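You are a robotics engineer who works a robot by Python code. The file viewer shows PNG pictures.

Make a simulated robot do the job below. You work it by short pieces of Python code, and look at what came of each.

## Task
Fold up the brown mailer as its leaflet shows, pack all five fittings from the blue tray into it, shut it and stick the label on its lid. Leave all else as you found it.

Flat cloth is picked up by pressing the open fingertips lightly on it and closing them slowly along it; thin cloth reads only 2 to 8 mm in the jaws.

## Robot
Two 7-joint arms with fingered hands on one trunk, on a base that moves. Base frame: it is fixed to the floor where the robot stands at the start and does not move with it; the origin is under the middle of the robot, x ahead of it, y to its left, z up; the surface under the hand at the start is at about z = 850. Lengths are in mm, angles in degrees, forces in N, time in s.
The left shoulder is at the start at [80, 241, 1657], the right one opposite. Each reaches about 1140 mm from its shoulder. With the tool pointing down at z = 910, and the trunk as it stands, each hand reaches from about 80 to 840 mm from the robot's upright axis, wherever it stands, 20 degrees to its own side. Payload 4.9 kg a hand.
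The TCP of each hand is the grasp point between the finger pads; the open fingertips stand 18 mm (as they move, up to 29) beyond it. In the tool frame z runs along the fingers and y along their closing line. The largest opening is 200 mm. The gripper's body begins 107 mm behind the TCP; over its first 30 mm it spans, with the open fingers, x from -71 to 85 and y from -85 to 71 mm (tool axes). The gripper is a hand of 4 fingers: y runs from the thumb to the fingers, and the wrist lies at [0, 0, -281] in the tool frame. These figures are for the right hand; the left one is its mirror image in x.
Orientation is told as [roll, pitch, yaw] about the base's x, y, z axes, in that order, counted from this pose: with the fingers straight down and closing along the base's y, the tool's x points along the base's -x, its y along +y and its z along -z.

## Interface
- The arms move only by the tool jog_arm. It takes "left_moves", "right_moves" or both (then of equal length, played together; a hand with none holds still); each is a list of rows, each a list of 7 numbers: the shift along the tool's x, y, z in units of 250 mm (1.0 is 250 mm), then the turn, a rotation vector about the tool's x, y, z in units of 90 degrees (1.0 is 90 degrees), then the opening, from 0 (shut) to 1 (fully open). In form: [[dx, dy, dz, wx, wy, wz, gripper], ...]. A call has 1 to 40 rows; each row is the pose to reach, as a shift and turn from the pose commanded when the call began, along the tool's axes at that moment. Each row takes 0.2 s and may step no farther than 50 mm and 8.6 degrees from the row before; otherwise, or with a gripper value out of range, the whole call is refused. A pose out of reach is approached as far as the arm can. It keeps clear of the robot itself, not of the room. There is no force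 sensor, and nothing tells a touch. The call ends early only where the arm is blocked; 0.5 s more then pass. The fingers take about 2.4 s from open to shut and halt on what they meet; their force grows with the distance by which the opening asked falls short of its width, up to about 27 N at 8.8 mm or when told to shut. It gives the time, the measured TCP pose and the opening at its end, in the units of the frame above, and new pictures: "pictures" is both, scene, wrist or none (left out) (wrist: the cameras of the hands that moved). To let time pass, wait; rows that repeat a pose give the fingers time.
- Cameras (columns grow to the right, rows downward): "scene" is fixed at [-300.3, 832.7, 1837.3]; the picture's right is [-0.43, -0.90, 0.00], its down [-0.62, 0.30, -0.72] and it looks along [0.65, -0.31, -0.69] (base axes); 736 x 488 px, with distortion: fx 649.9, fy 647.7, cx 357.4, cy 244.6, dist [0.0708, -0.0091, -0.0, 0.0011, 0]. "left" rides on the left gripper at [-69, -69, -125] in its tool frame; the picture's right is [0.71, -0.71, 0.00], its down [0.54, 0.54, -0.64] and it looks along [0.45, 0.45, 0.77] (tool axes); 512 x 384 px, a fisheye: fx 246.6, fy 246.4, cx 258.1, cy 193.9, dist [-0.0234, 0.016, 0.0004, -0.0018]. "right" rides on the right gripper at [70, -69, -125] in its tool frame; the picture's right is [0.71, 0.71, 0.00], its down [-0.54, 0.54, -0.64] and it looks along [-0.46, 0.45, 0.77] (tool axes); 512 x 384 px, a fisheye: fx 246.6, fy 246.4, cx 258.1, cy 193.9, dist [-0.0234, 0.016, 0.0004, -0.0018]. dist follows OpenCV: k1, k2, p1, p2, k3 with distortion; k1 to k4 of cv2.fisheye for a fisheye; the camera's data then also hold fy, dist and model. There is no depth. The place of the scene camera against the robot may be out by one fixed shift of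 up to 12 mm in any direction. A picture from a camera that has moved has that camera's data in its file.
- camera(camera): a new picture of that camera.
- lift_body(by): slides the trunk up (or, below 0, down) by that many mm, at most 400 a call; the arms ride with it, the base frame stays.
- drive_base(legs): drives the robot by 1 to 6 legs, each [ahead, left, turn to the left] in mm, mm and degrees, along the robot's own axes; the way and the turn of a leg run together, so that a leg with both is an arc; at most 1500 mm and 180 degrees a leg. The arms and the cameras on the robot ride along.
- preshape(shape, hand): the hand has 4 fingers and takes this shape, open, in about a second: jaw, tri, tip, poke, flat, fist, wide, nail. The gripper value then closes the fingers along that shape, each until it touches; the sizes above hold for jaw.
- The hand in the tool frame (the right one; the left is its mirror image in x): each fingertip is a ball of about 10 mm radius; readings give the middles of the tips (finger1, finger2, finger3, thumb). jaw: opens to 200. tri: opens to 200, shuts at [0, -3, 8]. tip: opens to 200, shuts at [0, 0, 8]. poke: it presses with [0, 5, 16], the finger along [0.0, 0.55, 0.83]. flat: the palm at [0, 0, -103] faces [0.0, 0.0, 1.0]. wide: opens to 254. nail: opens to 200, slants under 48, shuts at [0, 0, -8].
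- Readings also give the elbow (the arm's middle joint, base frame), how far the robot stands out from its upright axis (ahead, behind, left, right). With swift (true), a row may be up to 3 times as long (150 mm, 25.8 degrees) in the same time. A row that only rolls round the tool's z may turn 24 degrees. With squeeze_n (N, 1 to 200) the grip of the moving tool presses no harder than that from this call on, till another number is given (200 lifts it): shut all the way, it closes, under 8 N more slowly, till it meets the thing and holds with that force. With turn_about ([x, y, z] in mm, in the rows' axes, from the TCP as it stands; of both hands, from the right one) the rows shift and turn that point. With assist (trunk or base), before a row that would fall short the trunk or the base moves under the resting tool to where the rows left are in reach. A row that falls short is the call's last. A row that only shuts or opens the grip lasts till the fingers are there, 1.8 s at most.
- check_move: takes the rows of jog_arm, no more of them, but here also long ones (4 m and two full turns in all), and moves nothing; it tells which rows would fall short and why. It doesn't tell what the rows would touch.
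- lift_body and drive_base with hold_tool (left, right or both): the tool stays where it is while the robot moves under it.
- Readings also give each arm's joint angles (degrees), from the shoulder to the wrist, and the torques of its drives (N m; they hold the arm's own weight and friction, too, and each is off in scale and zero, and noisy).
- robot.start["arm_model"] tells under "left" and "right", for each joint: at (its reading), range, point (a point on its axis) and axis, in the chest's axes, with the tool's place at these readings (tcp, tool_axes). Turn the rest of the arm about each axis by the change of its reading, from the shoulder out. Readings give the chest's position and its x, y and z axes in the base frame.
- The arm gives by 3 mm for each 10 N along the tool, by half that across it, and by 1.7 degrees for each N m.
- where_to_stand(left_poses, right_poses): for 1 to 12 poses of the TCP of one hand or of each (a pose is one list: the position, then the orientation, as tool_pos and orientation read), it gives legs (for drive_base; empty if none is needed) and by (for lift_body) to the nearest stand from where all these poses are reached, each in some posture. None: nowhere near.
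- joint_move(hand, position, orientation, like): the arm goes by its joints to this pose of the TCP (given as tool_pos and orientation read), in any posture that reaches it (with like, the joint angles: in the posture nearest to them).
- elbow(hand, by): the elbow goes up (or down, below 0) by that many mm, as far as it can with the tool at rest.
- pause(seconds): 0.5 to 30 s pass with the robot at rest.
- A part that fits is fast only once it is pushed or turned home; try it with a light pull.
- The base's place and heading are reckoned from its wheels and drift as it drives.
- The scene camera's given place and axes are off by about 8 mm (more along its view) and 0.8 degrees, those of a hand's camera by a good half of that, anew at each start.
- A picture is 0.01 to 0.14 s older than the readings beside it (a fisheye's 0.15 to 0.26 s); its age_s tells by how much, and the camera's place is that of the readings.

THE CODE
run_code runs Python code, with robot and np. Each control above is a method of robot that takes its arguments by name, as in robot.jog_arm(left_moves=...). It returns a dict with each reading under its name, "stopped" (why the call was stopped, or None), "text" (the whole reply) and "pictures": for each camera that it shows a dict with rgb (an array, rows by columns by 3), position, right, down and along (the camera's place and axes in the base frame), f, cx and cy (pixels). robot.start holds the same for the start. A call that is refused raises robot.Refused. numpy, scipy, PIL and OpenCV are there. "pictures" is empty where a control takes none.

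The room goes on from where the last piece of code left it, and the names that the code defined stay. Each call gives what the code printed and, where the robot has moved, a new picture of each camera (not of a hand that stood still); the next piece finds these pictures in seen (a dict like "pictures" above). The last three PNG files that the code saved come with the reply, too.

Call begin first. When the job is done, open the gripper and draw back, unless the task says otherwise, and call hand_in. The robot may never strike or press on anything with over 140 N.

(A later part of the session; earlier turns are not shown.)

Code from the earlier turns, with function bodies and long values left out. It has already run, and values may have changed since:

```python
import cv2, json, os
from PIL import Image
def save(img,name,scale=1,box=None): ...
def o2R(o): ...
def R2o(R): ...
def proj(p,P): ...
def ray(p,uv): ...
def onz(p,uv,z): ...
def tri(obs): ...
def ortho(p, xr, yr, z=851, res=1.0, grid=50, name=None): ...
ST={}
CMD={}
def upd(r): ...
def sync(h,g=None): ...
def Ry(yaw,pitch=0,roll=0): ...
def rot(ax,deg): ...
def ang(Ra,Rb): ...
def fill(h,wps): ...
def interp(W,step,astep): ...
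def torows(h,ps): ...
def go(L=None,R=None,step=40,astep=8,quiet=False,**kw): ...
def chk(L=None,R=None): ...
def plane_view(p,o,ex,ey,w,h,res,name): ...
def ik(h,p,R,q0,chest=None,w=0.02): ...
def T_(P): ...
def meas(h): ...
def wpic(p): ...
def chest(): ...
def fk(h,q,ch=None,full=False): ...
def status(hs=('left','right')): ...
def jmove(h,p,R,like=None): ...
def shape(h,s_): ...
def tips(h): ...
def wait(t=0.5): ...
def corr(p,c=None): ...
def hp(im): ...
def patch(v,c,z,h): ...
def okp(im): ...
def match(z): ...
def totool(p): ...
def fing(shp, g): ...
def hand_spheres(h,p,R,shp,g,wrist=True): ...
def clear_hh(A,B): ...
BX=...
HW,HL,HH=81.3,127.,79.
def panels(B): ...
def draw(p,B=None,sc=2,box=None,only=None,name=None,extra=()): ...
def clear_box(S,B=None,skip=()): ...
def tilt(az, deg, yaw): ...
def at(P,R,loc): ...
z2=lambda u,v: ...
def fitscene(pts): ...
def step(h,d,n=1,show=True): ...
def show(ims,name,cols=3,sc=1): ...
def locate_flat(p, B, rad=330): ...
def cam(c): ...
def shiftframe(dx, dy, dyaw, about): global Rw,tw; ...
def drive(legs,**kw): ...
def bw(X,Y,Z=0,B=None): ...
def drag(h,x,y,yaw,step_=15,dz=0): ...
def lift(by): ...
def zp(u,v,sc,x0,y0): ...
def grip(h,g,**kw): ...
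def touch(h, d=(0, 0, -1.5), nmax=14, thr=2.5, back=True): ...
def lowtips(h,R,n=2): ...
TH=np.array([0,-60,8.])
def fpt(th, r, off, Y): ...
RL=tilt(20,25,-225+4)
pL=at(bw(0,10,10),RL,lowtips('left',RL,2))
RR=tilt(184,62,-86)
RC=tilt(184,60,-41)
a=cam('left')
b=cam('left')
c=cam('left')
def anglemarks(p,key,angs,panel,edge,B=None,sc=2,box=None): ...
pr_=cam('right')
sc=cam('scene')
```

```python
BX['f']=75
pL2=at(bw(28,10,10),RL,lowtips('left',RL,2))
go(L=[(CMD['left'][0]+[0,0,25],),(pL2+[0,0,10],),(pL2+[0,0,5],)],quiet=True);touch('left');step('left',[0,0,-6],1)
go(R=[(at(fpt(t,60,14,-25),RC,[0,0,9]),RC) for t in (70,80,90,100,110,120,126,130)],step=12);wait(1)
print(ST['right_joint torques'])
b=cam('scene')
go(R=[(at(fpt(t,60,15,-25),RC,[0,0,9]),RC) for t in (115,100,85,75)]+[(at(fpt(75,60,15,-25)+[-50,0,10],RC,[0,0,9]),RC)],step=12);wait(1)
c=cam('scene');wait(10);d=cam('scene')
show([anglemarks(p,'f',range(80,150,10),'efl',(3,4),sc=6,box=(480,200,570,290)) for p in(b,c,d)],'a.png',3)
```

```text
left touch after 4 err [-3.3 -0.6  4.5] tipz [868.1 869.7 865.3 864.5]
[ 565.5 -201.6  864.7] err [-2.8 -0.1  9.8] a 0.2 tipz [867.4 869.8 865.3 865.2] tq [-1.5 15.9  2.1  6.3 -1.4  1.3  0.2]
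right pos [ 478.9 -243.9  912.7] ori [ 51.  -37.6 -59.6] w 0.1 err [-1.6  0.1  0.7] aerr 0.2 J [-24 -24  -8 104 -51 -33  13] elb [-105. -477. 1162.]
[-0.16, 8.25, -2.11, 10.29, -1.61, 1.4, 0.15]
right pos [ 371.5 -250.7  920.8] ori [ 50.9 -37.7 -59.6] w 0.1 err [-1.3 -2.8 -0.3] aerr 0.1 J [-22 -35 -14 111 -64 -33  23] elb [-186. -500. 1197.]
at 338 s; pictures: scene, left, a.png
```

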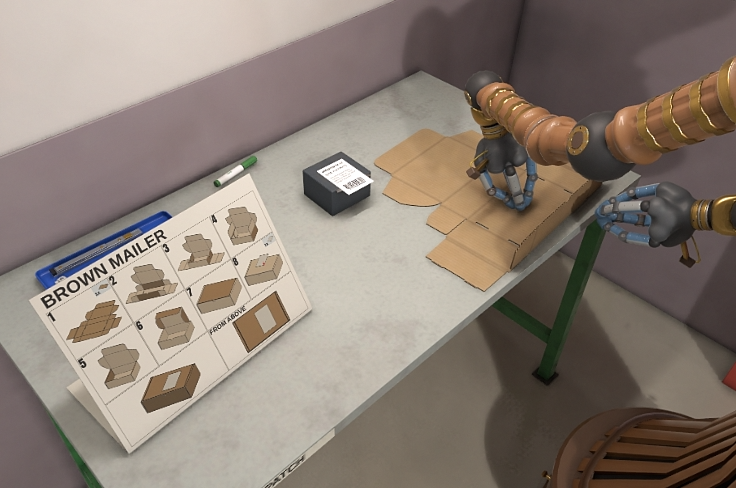

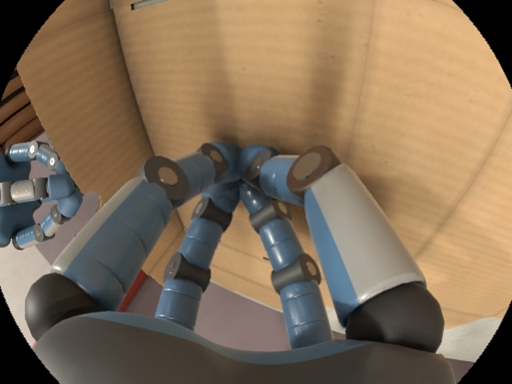

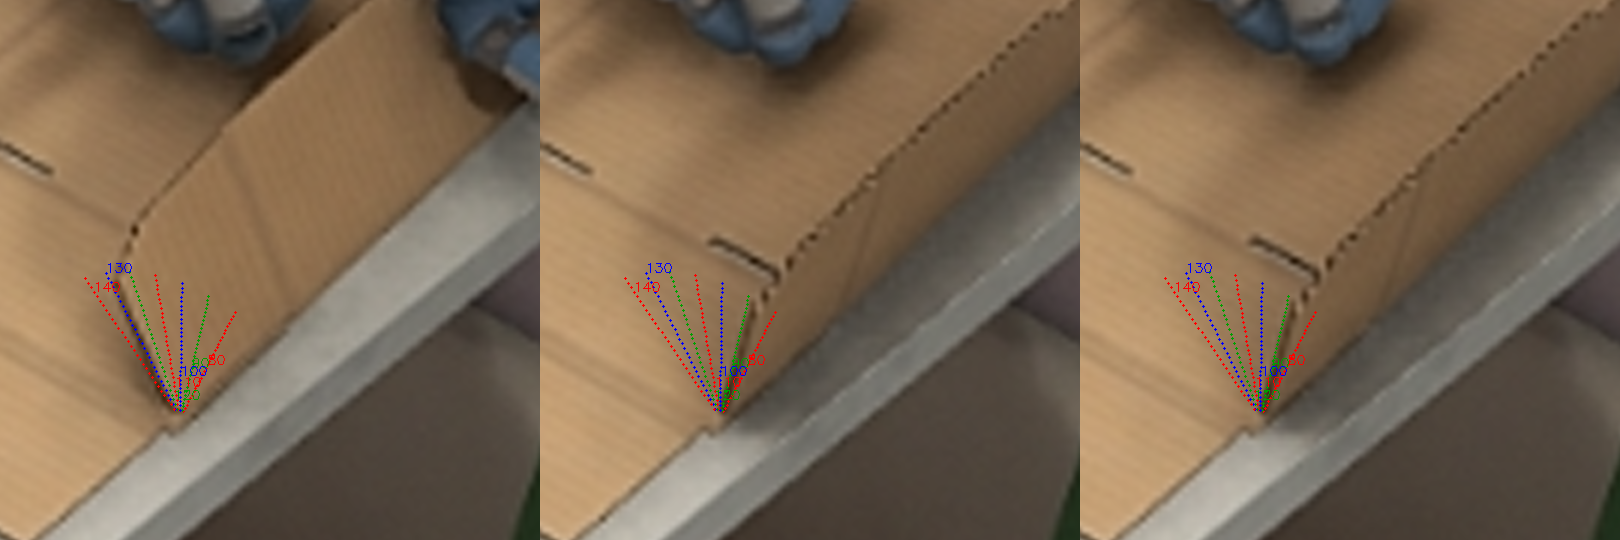

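```python
BX['f']=89
go(R=[([330,-450,1000],tilt(184,40,-41)),([400,-620,1050],Ry(-45))])
go(L=[(CMD['left'][0]+[0,0,40],),(CMD['left'][0]+[0,0,130],Ry(-135))]);grip('left',0.8);wait()
p=cam('left');locate_flat(p,BX)
grip('left',0.3)
RP=Ry(-45+BX['yaw']);pP=at(bw(-HW-0.5,45,52),RP,[0,0,8])
go(L=[(pP+[0,0,80],RP),(pP,RP)],step=25);wait()
draw(cam('left'),name='a.png');print(tips('left'))
```

```text
right pos [ 399.3 -621.7 1046.4] ori [  0.4   0.3 -44.8] w 0.1 err [-0.7 -1.7 -3.6] aerr 0.5 J [-81 -53  73 122  50 -97 -19] elb [  12. -775. 1304.]
left pos [ 563.7 -202.   994.9] ori [ 0.000e+00  1.000e-01 -1.352e+02] w 0.2 err [-1.8 -0.4  0.2] aerr 0.2 J [  -4   22  -29   90   11 -108  -10] elb [ 224.   25. 1188.]
left width 157.5
7 med res 0.14 540.4 -214.4 3.84
left width 59.7
left pos [ 454.  -173.9  913.5] ori [  0.    0.2 -41.3] w 59.2 err [-1.8  1.1  1. ] aerr 0.2 J [ -12    4  -17   99    1 -103   78] elb [  95.   31. 1145.]
[[ 483.3 -200.8  905.9]
 [ 479.2 -144.4  905.2]
 [ 424.9 -147.9  906.3]
 [ 428.  -203.9  906. ]]
at 352 s; pictures: scene, right, left, a.png
```

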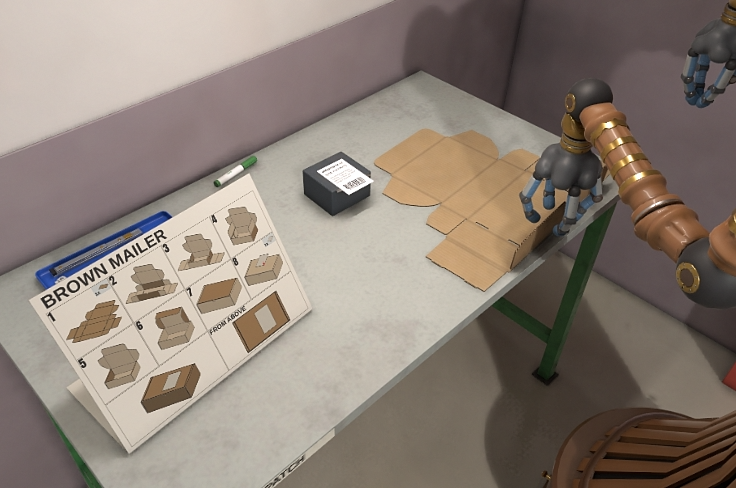

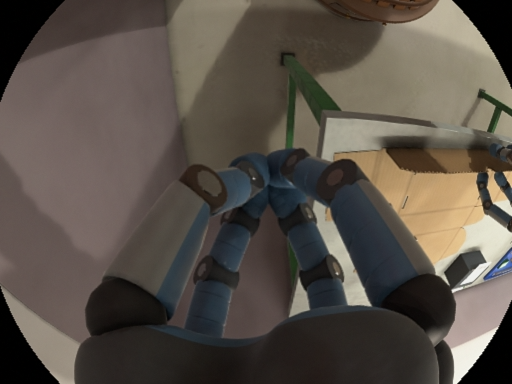

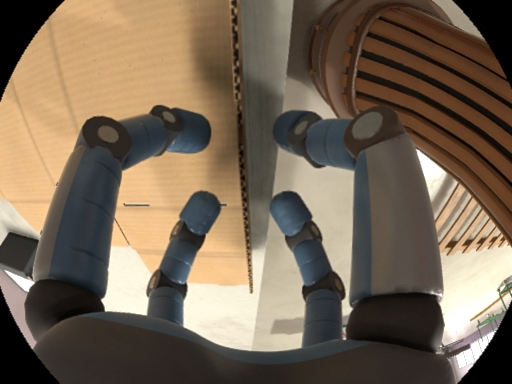

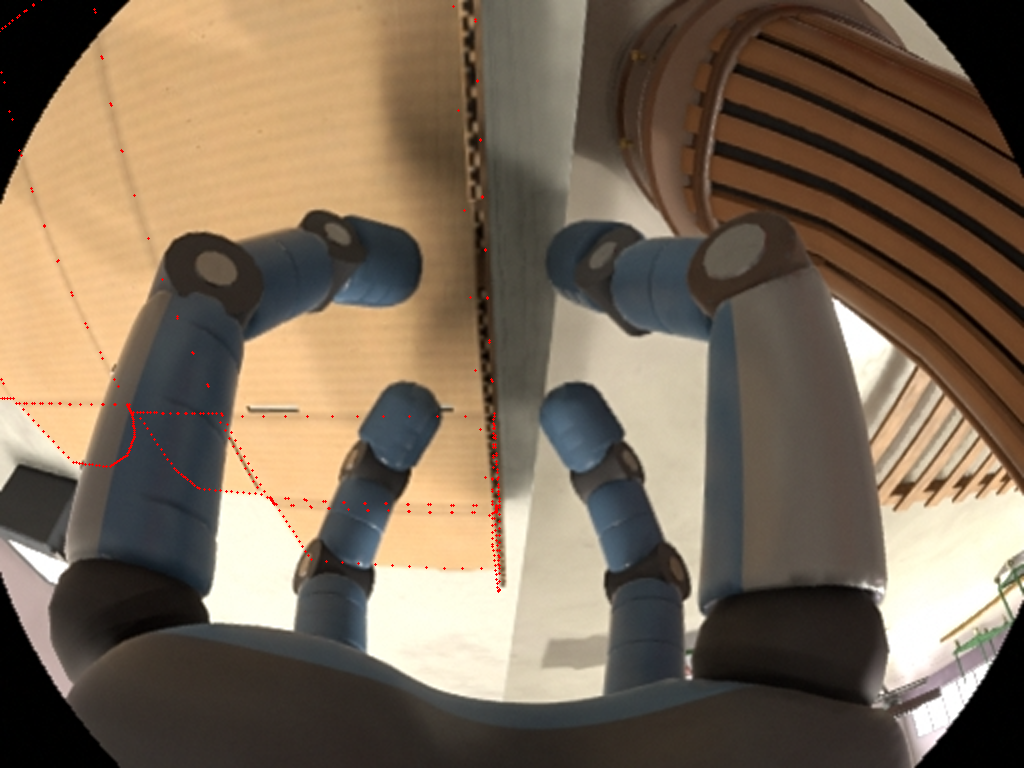

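```python
q,e=ik('right',np.array([480,-600,1020.]),Ry(-45),[20,10,0,100,0,-105,-60]);print(q,e,np.round(fk('right',q,full=True)[2][3]))
jmove('right',[480,-600,1020],Ry(-45),q)
grip('left',0.0,squeeze_n=20);print(ST['left_fingertips'])
drag('left',640,-250,-5,step_=15)
draw(cam('scene'),sc=3,box=(330,90,660,300),name='a.png');
```

```text
[ -41.4   21.5   76.   109.3  -22.9 -113.   -88. ] 0.0 [ 180. -342. 1174.]
right pos [ 481.  -600.9 1020.4] ori [  0.1  -0.1 -45. ] w 0.1 err [ 1.  -0.9  0.4] aerr 0.1 J [ -42   20   75  110  -21 -114  -87] elb [ 175. -348. 1169.]
left width 4.0
[[-12.1, 0.0, 7.5], [-1.4, 9.8, 8.4], [10.7, -1.2, 7.7], [-0.5, -11.6, 8.5]]
left pos [ 560.3 -198.1  914.3] ori [ -0.2   0.  -50.2] w 3.9 err [-2.2 -0.   1.8] aerr 0.3 J [-13  18 -17  82   5 -99  70] elb [ 197.    6. 1173.]
at 363 s; pictures: scene, right, left, a.png
```

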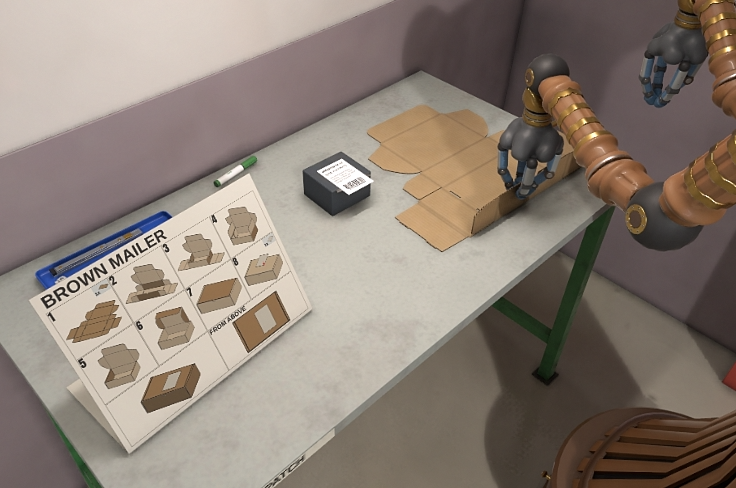

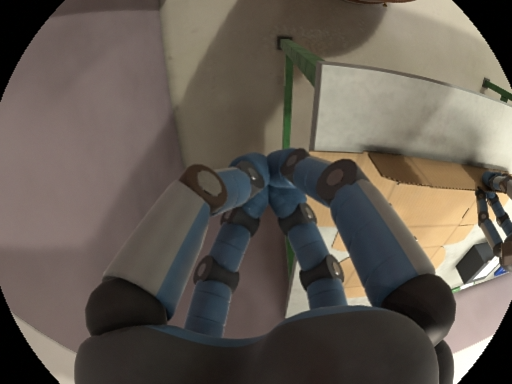

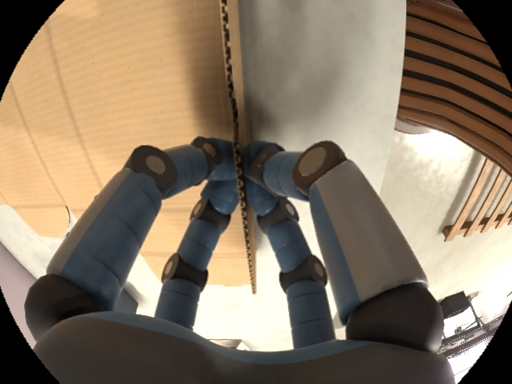

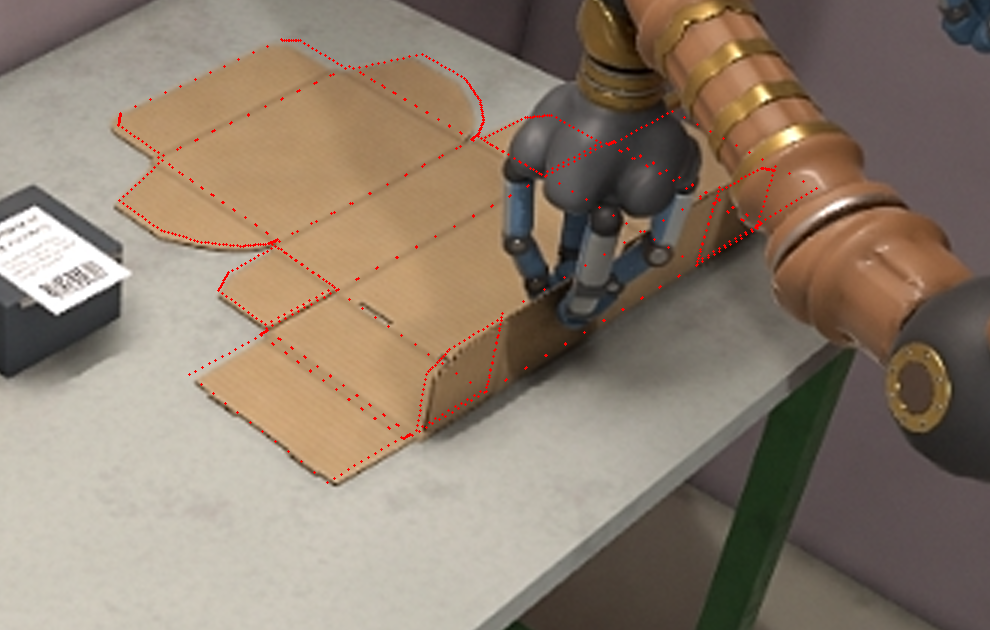

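```python
drag('left',640,-255,-50,step_=15);drag('left',640,-262,-91,step_=15)
grip('left',0.3,squeeze_n=200)
go(L=[(CMD['left'][0]+[0,0,110],)]);grip('left',0.9)
go(L=[([600,-230,1020],Ry(-170))]);wait()
p=cam('left');locate_flat(p,BX);draw(p,name='a.png');
```

```text
left pos [ 619.2 -164.8  913.3] ori [ -0.2   0.1 -95. ] w 3.9 err [-2.7 -1.4  0.8] aerr 0.2 J [ -4  24 -24  73  10 -96  23] elb [ 249.   25. 1195.]
left pos [ 684.4 -182.   913.8] ori [   0.    0. -136.] w 3.9 err [-2.  -1.   1.3] aerr 0.0 J [ -4  36 -30  57  17 -89 -16] elb [ 313.   11. 1246.]
left width 60.9
left pos [ 683.5 -181.  1023.3] ori [-1.000e-01  1.000e-01 -1.359e+02] w 61.2 err [-2.9 -0.   0.8] aerr 0.2 J [  -3   36  -29   72   17 -104  -15] elb [ 322.   25. 1250.]
left width 179.6
left pos [ 596.2 -231.2 1019.6] ori [ 1.0e-01 -1.0e-01 -1.7e+02] w 179.7 err [-3.8 -1.2 -0.4] aerr 0.1 J [   0   30  -40   84   20 -107  -38] elb [ 280.   28. 1216.]
9 med res 0.19 635.2 -264.6 -90.67
at 376 s; pictures: scene, left, a.png
```

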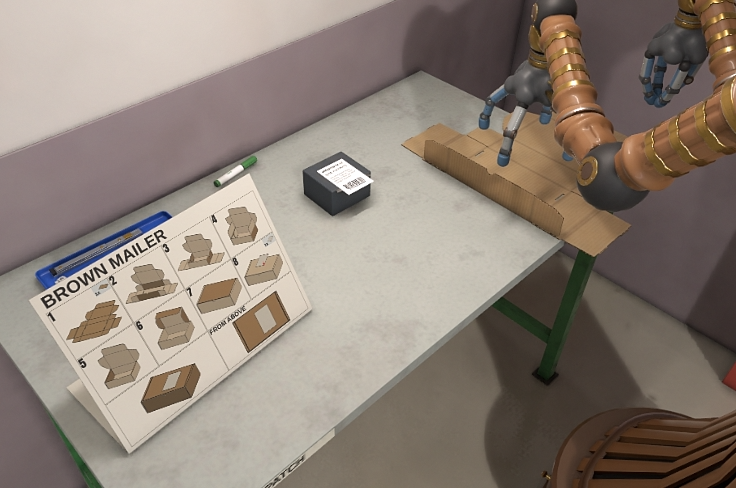

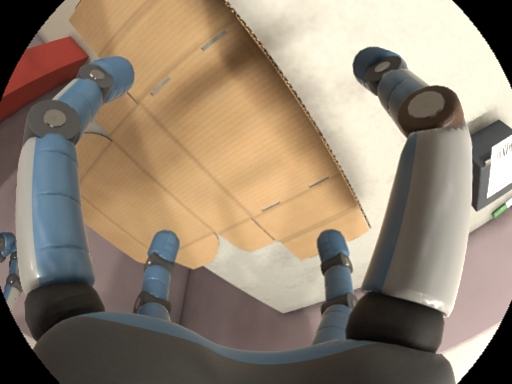

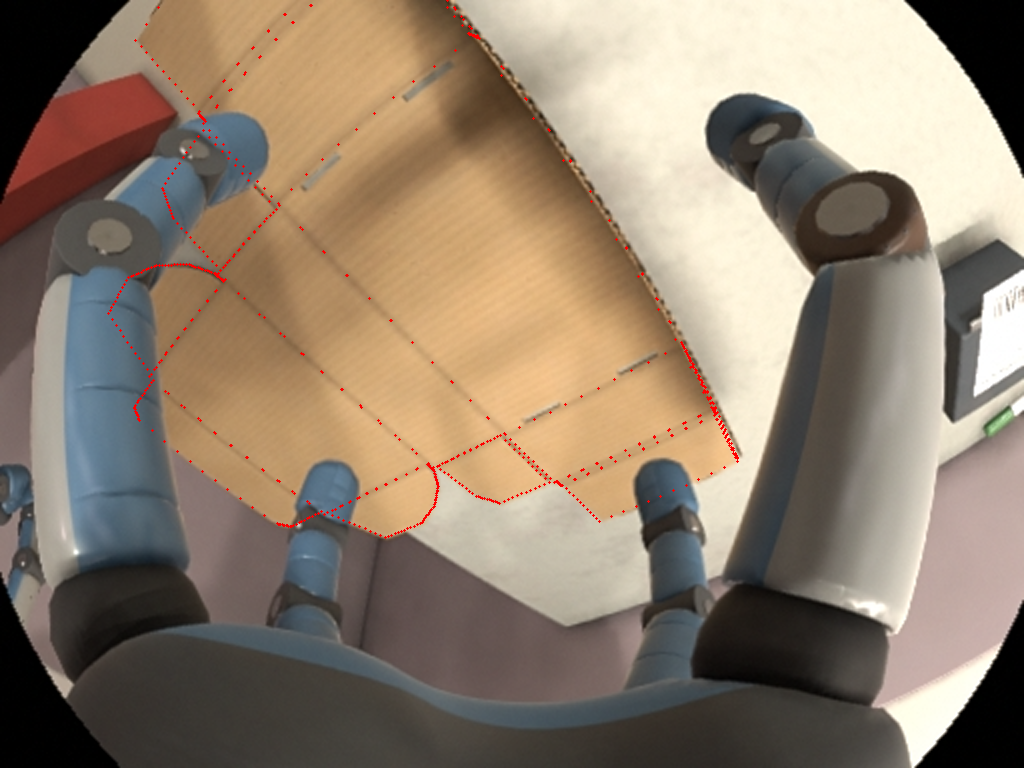

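```python
BX['f']=90
KK=0.35/38/250  # N m per degree per mm of crease
def lidstate(th,rt=45,load=1.0):
    l=t=0;M=min(th/38,1)*0.35*load
    for i in range(20):
        a=np.radians([th,th+l,th+l+t])
        gl=(0.235*0.075*np.cos(a[1])+0.075*(0.157*np.cos(a[1])+0.037*np.cos(a[2])));gb=gl+(0.31*0.078+0.135*0.039)*np.cos(a[0])
        arm_l=(rt+157*np.cos(np.radians(t)))/1000;arm_b=arm_l+0.078*np.cos(np.radians(t+l))
        Fn=(M+gb)/arm_b;l=(Fn*arm_l-gl)/(KK*236);t=Fn*rt/1000/(KK*226)
    return dict(BX,b=th,lid=l,t=t)
def onpanel(B,n,u,v,off):
    R,t=panels(B)[n][1];return t+R@np.array([u,v,off],float)
grip('left',0.0)
RL=tilt(172,52,-135);pL=at(bw(-15,-172,10),RL,lowtips('left',RL,2))
A=hand_spheres('left',pL,RL,'jaw',0)
def hook(az,tl): return tilt(az,tl,az+90)
PATH=[]
for th in [0,3,8,15,22,30,38,48,58,68,78,88,96]:
    B=lidstate(th);Rh=hook(-115,np.interp(th,[0,30,96],[62,60,50]))
    p=at(onpanel(B,'t',42,-45,-13),Rh,TH);PATH.append((p,Rh));S=hand_spheres('right',p,Rh,'jaw',0.5)
    print(th,round(B['lid']),round(B['t']),p.round(),round(clear_hh(A,S)),clear_box(S,B),clear_box(A,B))
print(clear_box(A,dict(BX,b=130)))
Rh=PATH[0][1];back=-Rh[:,2]*[1,1,0];back/=np.linalg.norm(back)
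pre=PATH[0][0]+back*85+[0,0,-14]
q,e=ik('right',pre+[0,0,100],Rh,[40,20,0,60,0,-60,0]);print(q,e,np.round(fk('right',q,full=True)[2]))
print(ik('right',pre,Rh,q),ik('right',*PATH[0],q),ik('right',*PATH[-1],q))
chk(L=[(pL+[0,0,80],tilt(172,30,-135)),(pL,RL)])
```

```text
left width 0.0
0 1 1 [ 595. -604.  902.] 293 {'t': -1.0} {'sr': 0.9, 'pr': 2.9, 'ir': 3.7, 'efr': 11.0}
3 4 2 [ 595. -604.  925.] 291 {'t': 0.4} {'sr': 0.9, 'pr': 2.9, 'ir': 3.7, 'efr': 11.0}
8 8 3 [ 595. -599.  963.] 287 {'t': 0.5} {'sr': 0.9, 'pr': 2.9, 'ir': 3.7, 'efr': 11.0}
15 13 4 [ 596. -582. 1014.] 281 {'t': 0.5} {'sr': 0.9, 'pr': 2.9, 'ir': 3.7, 'efr': 11.0}
22 19 5 [ 596. -555. 1062.] 273 {'t': 0.5} {'sr': 0.9, 'pr': 2.9, 'ir': 3.7, 'efr': 11.0}
30 26 6 [ 597. -512. 1108.] 262 {'t': 0.5} {'sr': 0.9, 'pr': 2.9, 'ir': 3.7, 'efr': 11.0}
38 33 8 [ 598. -457. 1143.] 243 {'t': 0.5} {'sr': 0.9, 'pr': 2.9, 'ir': 3.7, 'efr': 11.0}
48 33 8 [ 599. -414. 1162.] 232 {'t': 0.5} {'sr': 0.9, 'pr': 2.9, 'ir': 3.7, 'efr': 11.0}
58 32 8 [ 600. -368. 1174.] 223 {'t': 0.5} {'sr': 0.9, 'pr': 2.9, 'ir': 3.7, 'efr': 11.0}
68 32 7 [ 601. -321. 1177.] 211 {'t': 0.5} {'sr': 0.9, 'pr': 2.9, 'ir': 3.7, 'efr': 11.0}
78 32 7 [ 602. -274. 1173.] 201 {'t': 0.5} {'sr': 0.9, 'pr': 2.9, 'ir': 3.7, 'efr': 11.0}
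88 31 7 [ 604. -228. 1161.] 187 {'t': 0.5} {'sr': 0.9, 'pr': 2.9, 'ir': 3.7, 'efr': 11.0}
96 31 7 [ 604. -193. 1146.] 166 {'t': 0.5} {'sr': 0.9, 'pr': 2.9, 'ir': 3.7, 'efr': 11.0}
{'sr': 0.9, 'pr': 2.9, 'ir': 3.7, 'dr': 9.9, 'efr': 11.0, 'ebr': 17.5}
[  45.8   26.5    4.2   57.5   55.9 -108.3 -107.6] 0.0 [[  27. -426. 1697.]
 [  27. -426. 1586.]
 [  69. -469. 1466.]
 [ 189. -598. 1204.]
 [ 273. -693. 1149.]
 [ 455. -905. 1120.]
 [ 481. -849. 1087.]]
(array([  47.6,   36.1,    2.1,   26.1,   52.8,  -95.5, -125.6]), np.float64(0.0)) (array([  39.4,   26.4,    3.1,   45.2,   56.6,  -95.3, -114.2]), np.float64(0.0)) (array([ 12. ,   9.6, -18.3, 111.5,  43.6, -88.3, -46.4]), np.float64(0.0))
every row is in reach
left fingertips at the last pose, as now bent (base frame): [[516.0, -103.0, 864.0], [526.0, -99.0, 876.0], [522.0, -84.0, 875.0], [512.0, -87.0, 863.0]]
at 383 s; pictures: scene, left
```

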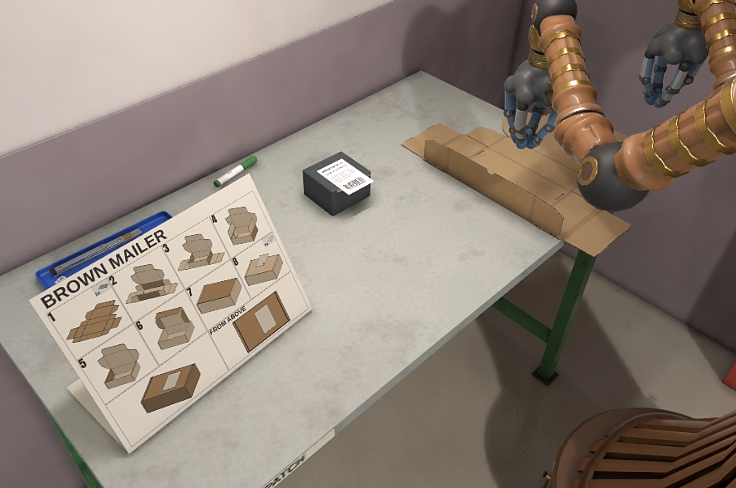

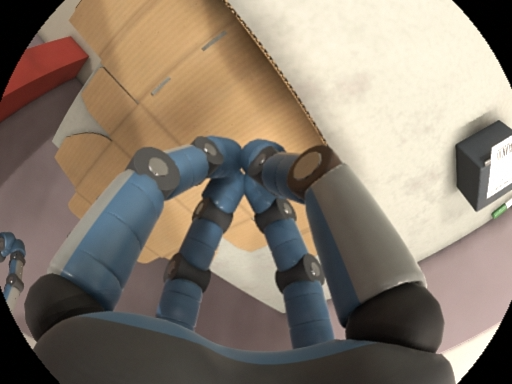

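```python
CT=np.array([0,0,9.])
def cone(az,tl,roll): return tilt(az,tl,roll)
def edge_state(th): return lidstate(th,rt=73)
ch=chest();ch2=(ch[0]+[0,0,-170],ch[1])
for yaw in(-45-110+180,-45-110+90,-45-110,-45-110-90):
    Rc=tilt(-110,75,yaw);print(yaw,'cam offset',(Rc@[70,-69,0]).round())
    print(ik('right',np.array([590,-680,830.]),Rc,[40,20,0,60,0,-60,0],ch2),ik('right',np.array([590,-330,905.]),Rc,[40,20,0,60,0,-60,0],ch2))
q,e=ik('left',pL,RL,ST['left_joint angles'],ch2);print(q,e,np.round(fk('left',q,ch2,full=True)[2]))
```

```text
25 cam offset [ -9. -24. -95.]
(array([  45.7,   44.6,    7.7,   18.5,   56.5, -107. , -170. ]), np.float64(0.3)) (array([  28. ,    5.3,  -10.3,   90.9,   75.7,  -89.4, -128.5]), np.float64(0.0))
-65 cam offset [-92.  34.   1.]
(array([  42.9,   45.4,   23.5,   18.1,   42.2, -108.7,  -81.7]), np.float64(0.1)) (array([ 27. ,   5.2,  -9.2,  91. ,  75.7, -89.5, -38.5]), np.float64(0.0))
-155 cam offset [ 9. 24. 95.]
(array([  41.9,   45.8,   29.3,   18. ,   36.8, -109.2,    7.5]), np.float64(0.0)) (array([ 26. ,   5.2,  -8.1,  91. ,  75.6, -89.6,  51.5]), np.float64(0.0))
-245 cam offset [ 92. -34.  -1.]
(array([  41. ,   46.4,   35.9,   17.7,   30.6, -109.6,   96.6]), np.float64(0.0)) (array([ 25. ,   5.2,  -7. ,  90.9,  75.5, -89.7, 141.4]), np.float64(0.0))
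[ -6.5 -17.3 -35.6 119.5 -37.5 -60.2  -2.9] 0.0 [[  27.   56. 1527.]
 [  27.   56. 1417.]
 [ -12.   60. 1289.]
 [ -75.   44.  980.]
 [  28.  -48.  975.]
 [ 241. -215. 1047.]
 [ 296. -223. 1004.]]
at 383 s; pictures: none, as the robot has not moved
```

```python
Rc=tilt(-115,75,-70)
q,e=ik('right',np.array([520,-640,1150.]),tilt(-115,50,-70),[35,20,0,80,50,-100,-60]);print(q,e)
jmove('right',[520,-640,1150],tilt(-115,50,-70),q)
go(L=[([480,-200,1120],tilt(172,35,-135))])
lift(-190);status()
go(L=[(pL+[0,0,40],RL),(pL+[0,0,7],RL)]);touch('left')
chk(R=[([560,-690,930],Rc),([560,-690,832],Rc),([570,-640,825],Rc)])
```

```text
[  71.4   22.2  -33.4   97.9   68.6 -113.   -29.5] 0.0
right pos [ 519.1 -641.  1149.8] ori [ 40.1  32.6 -57.6] w 0.1 err [-0.9 -1.  -0.2] aerr 0.2 J [  75   23  -38   99   70 -112  -29] elb [ 106. -613. 1185.]
left pos [ 476.8 -200.7 1122.8] ori [  29.    20.  -129.6] w 0.0 err [-3.2 -0.7  2.8] aerr 0.3 J [  6  -4 -43 130 -19 -95 -16] elb [  25.   32. 1137.]
left pos [ 477.7 -198.7  931.2] ori [  28.8   20.1 -129.8] w 0.0 err [0. 0. 0.] aerr 0.0 J [  8  -4 -45 130 -19 -95 -16] elb [ 28.  28. 949.]
right pos [ 520.6 -640.1  960. ] ori [ 40.1  32.7 -57.6] w 0.1 err [0. 0. 0.] aerr 0.0 J [  76   23  -39   98   71 -112  -29] elb [ 104. -620. 1000.]
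left pos [ 460.8 -243.9  880.9] ori [  45.9   28.3 -122.8] w 0.0 err [ 0.2  2.1 -1. ] aerr 0.2 J [  3 -19 -42 123 -37 -60  -8] elb [-89.  24. 969.]
left touch after 7 err [ 0.5 -1.8  3.8] tipz [865.3 874.8 873.1 865.2]
every row is in reach
right fingertips at the last pose, as now bent (base frame): [[733.0, -425.0, 830.0], [746.0, -425.0, 831.0], [746.0, -429.0, 818.0], [734.0, -427.0, 818.0]]
at 400 s; pictures: scene, right, left
```

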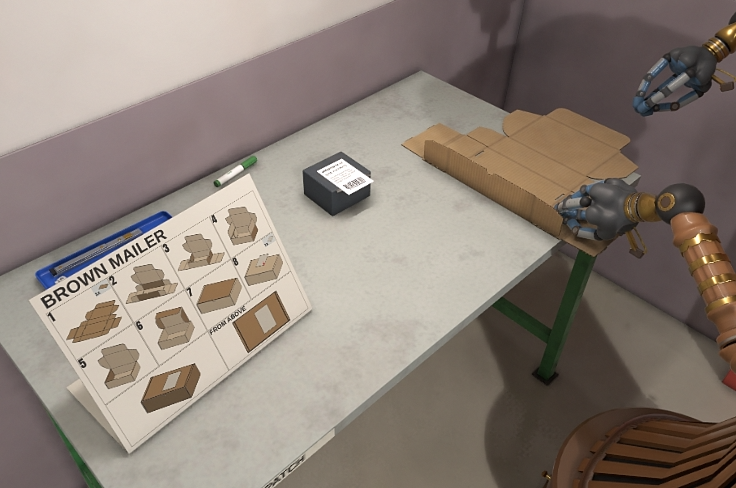

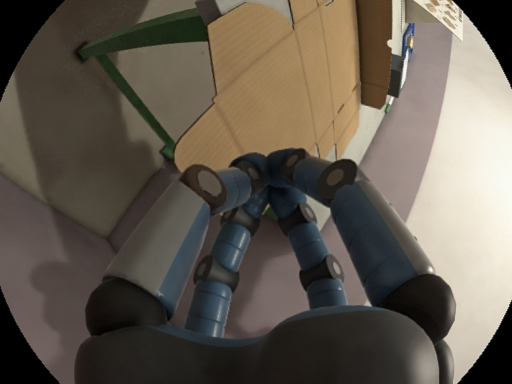

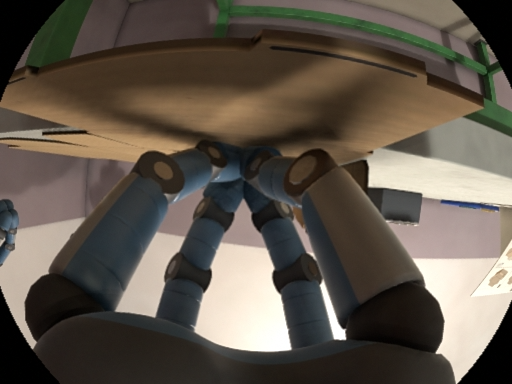

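```python
RL=tilt(174,44,-135);pL=at(bw(-15,-180,10),RL,lowtips('left',RL,2))
A=hand_spheres('left',pL,RL,'jaw',0);print(clear_box(A,dict(BX,b=128)))
go(L=[(CMD['left'][0]+[0,0,15],),(pL+[0,0,8],RL)]);touch('left');step('left',[0,0,-3],2)
go(R=[([560,-700,930],Rc),([560,-695,825],Rc),([570,-645,818],Rc)],step=25);wait()
print(clear_box(hand_spheres('right',*meas('right'),'jaw',0)))
```

```text
{'sr': -0.8, 'pr': 4.7, 'ir': 5.6, 'dr': 11.2, 'efr': 13.8, 'ebr': 15.9}
left pos [ 453.4 -247.6  881.6] ori [  37.3   26.2 -125.9] w 0.0 err [-0.5 -1.3  0.8] aerr 0.5 J [  4 -14 -47 124 -34 -74  -9] elb [-55.  20. 955.]
left touch after 7 err [2.8 0.1 4.1] tipz [863.4 872.3 871.7 864.2]
[ 453.9 -246.2  867.3] err [ 1.4 -0.7  6.5] a 0.9 tipz [862.8 871.8 871.1 864.5] tq [-2.5 -2.  -1.9  6.1  2.  -0.7  0.3]
[ 453.9 -246.2  864.3] err [ 1.3 -0.4  9. ] a 1.1 tipz [862.3 871.3 870.6 864. ] tq [-1.5 -2.7 -0.2  3.2  2.1 -1.4  0.2]
right pos [ 569.6 -646.   818.4] ori [ 69.3  43.2 -39.6] w 0.1 err [-0.4 -1.   0.4] aerr 0.2 J [ 66  29 -36  52  90 -98 -61] elb [ 148. -639. 1025.]
{'t': -12.0}
at 409 s; pictures: scene, right, left
```

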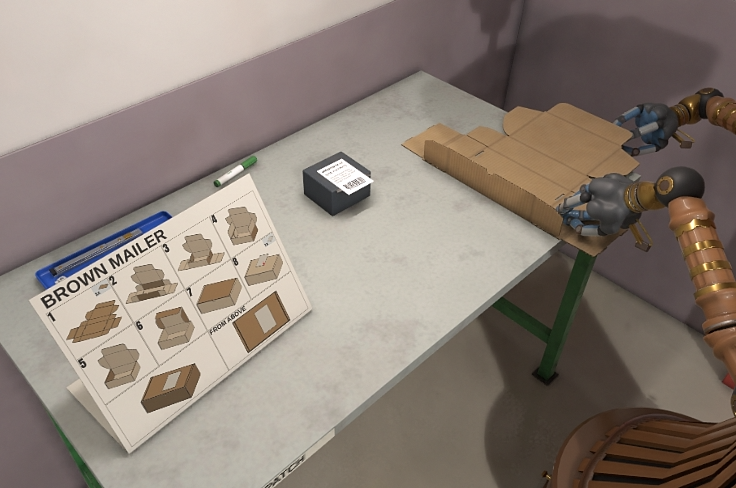

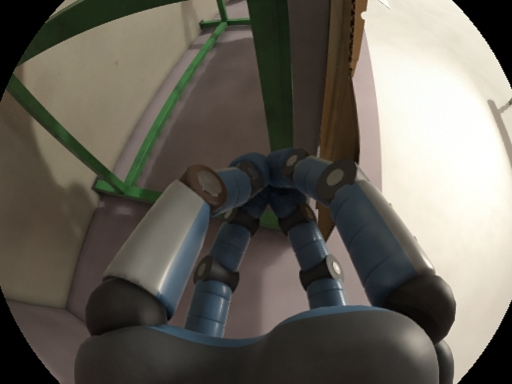

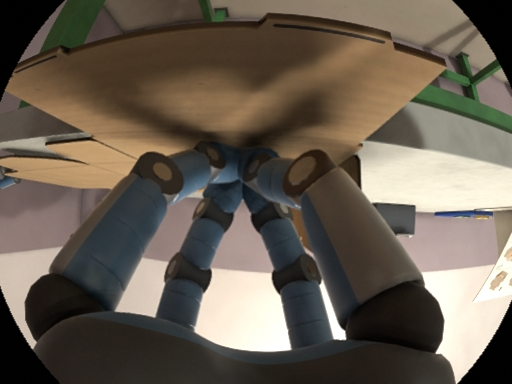

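```python
def edgept(th): return onpanel(edge_state(th),'t',75,-65,-2)
off=CMD['right'][0]-edgept(2.2);print(off)
W=[(edgept(t)+off+[0,min(t-2,8),0],Rc) for t in (5,8,12,16,20)]
print(np.round([w[0] for w in W]))
go(R=W,step=15);wait()
draw(cam('scene'),edge_state(20),sc=3,box=(400,20,736,280),name='a.png');
```

```text
[  4.37420446   9.35674241 -60.96870375]
[[ 570. -639.  843.]
 [ 570. -630.  869.]
 [ 570. -616.  903.]
 [ 570. -600.  936.]
 [ 571. -580.  966.]]
right pos [ 571.1 -579.1  966.6] ori [ 69.6  43.2 -39.5] w 0.1 err [0.4 0.8 0.2] aerr 0.4 J [  70   20  -36   86   89 -100  -34] elb [ 117. -590.  992.]
at 414 s; pictures: scene, right, a.png
```

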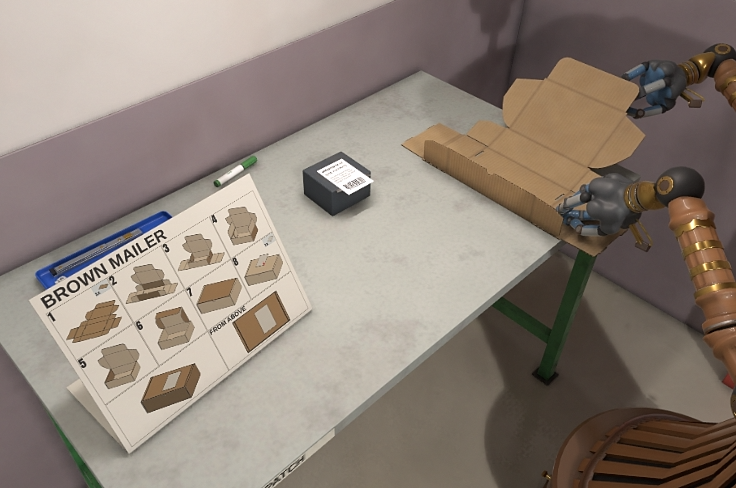

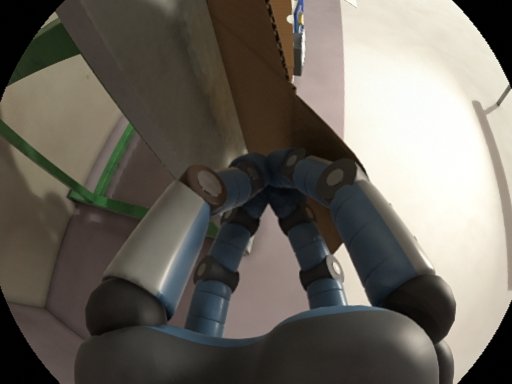

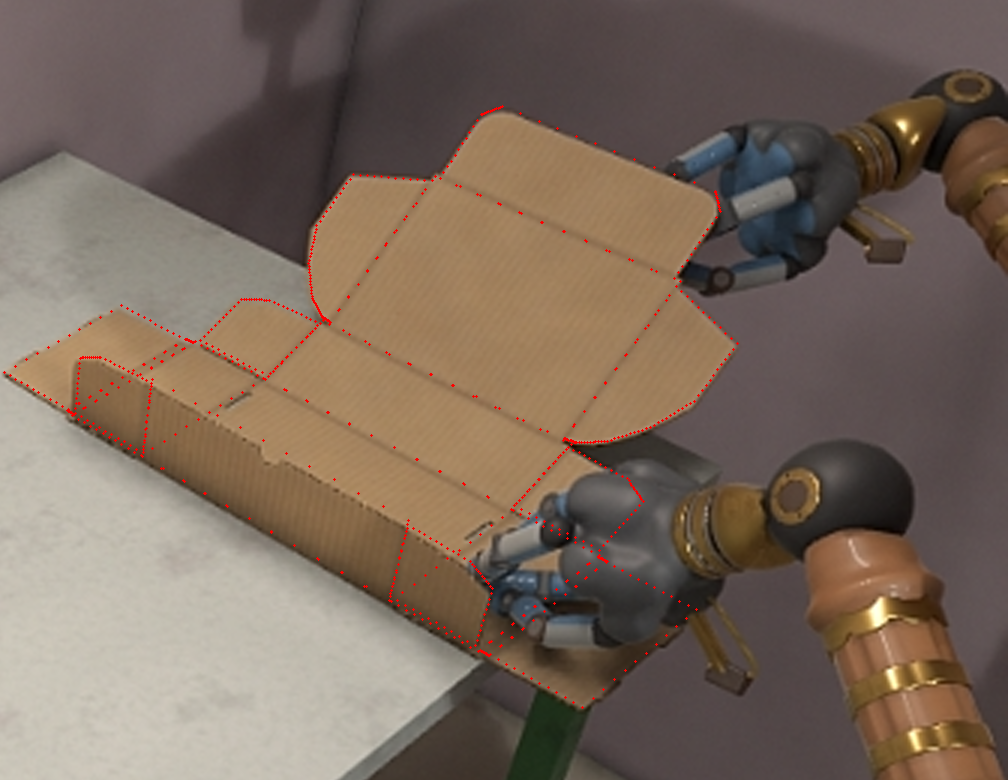

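```python
def bpt(th,r,off,Y):
    a=np.radians(th);return bw(HW+r*np.cos(a)+off*np.sin(a),Y,r*np.sin(a)-off*np.cos(a))
Rc2=tilt(-108,71,-63);Rc3=tilt(-100,64,-55)
W=[(at([578,-525,930],Rc,CT),Rc),(at([582,-470,902],Rc2,CT),Rc2),(at([585,-425,900],Rc2,CT),Rc2),(at(bpt(55,68,16,-50),Rc2,CT),Rc2)]
go(R=W,step=12);wait();a=cam('scene')
W=[(at(bpt(t,62,15,-50),Rx,CT),Rx) for t,Rx in((65,Rc2),(75,Rc2),(85,Rc2),(95,Rc3))]
go(R=W,step=10);wait();b=cam('scene')
show([draw(a,dict(BX,b=55),sc=2.4,box=(390,0,736,280)),draw(b,dict(BX,b=95),sc=2.4,box=(390,0,736,280))],'a.png',2)
```

```text
right pos [ 582.7 -405.9  902.2] ori [ 64.3  42.1 -35.8] w 0.1 err [ 1.7 -0.4  0.2] aerr 0.2 J [ 64  12 -45  91  80 -93 -36] elb [ 110. -523.  964.]
right pos [ 583.4 -362.9  921.9] ori [ 55.2  39.7 -34.1] w 0.1 err [ 0.6 -0.1  2.4] aerr 0.4 J [ 59  17 -48  94  77 -95 -30] elb [ 133. -539.  977.]
at 420 s; pictures: scene, right, a.png
```

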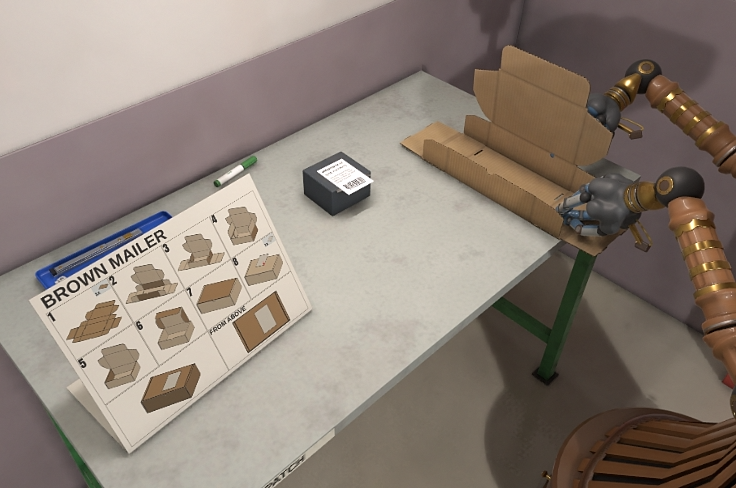

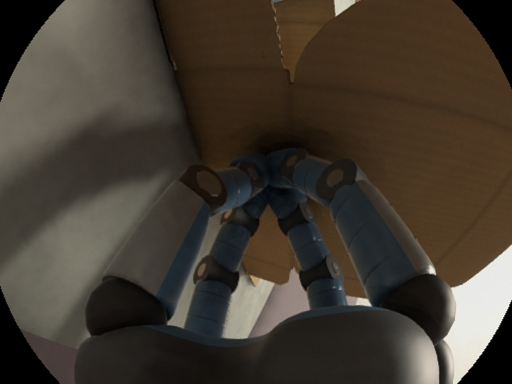

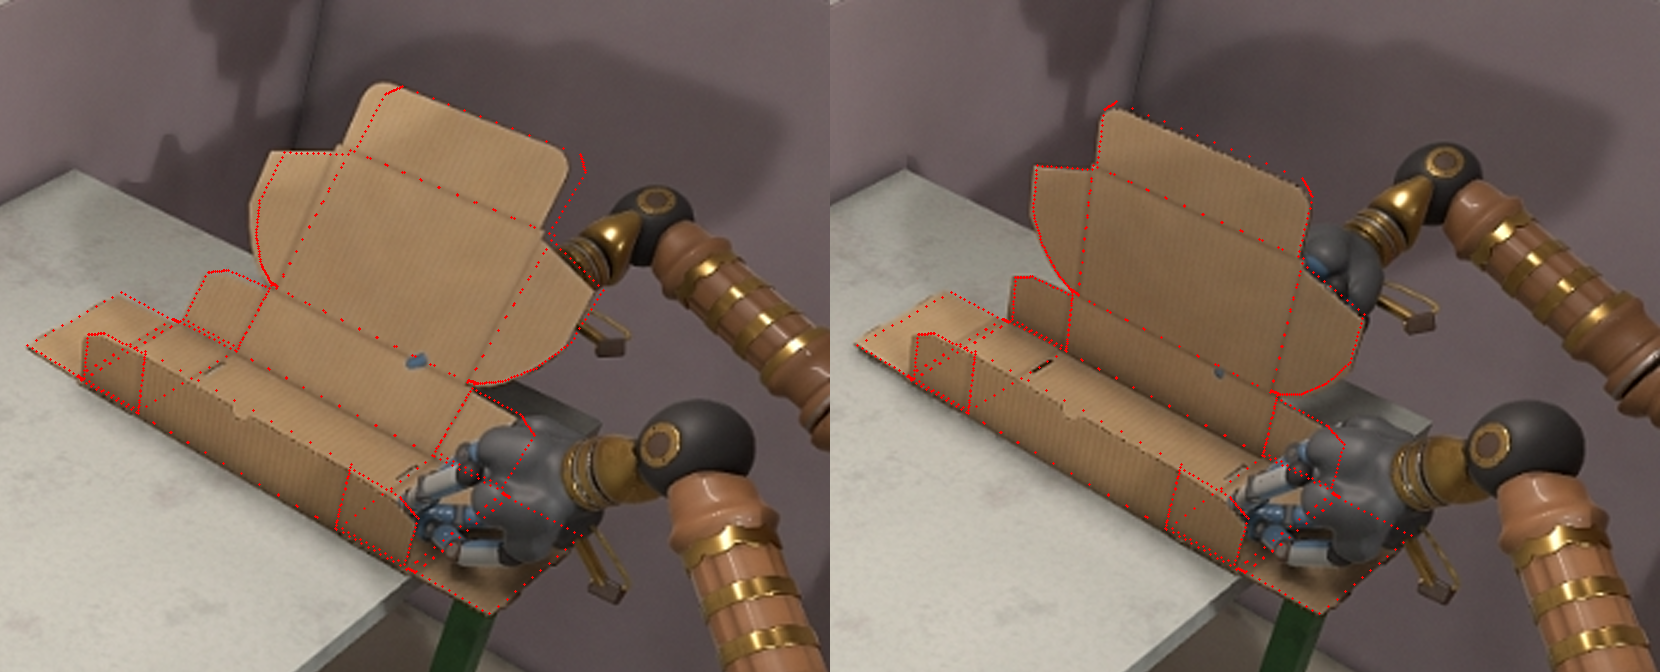

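```python
W=[(at(bpt(t,56,14,-50),Rc3,CT),Rc3) for t in(98,106,114,122,128)]
go(R=W,step=8);wait(1);a=cam('scene')
W=[(at(bpt(t,56,15,-50),Rc3,CT),Rc3) for t in(115,100,88,78)]+[(at(bpt(78,56,15,-50)+[-5,-50,10],Rc3,CT),Rc3)]
go(R=W,step=8);wait(1.5);b=cam('scene')
show([draw(a,dict(BX,b=128),sc=2.4,box=(390,0,736,280)),draw(b,dict(BX,b=90),sc=2.4,box=(390,0,736,280))],'a.png',2)
```

```text
right pos [ 582.7 -329.2  911.7] ori [ 55.3  39.6 -34. ] w 0.1 err [-0.5  0.6  2.5] aerr 0.3 J [ 57  15 -49  95  75 -93 -30] elb [ 129. -525.  972.]
right pos [ 577.  -429.1  918.5] ori [ 55.4  39.7 -34. ] w 0.1 err [-0.5  0.4  0.4] aerr 0.4 J [  62   19  -46   90   80 -100  -34] elb [ 136. -563.  984.]
at 428 s; pictures: scene, right, a.png
```

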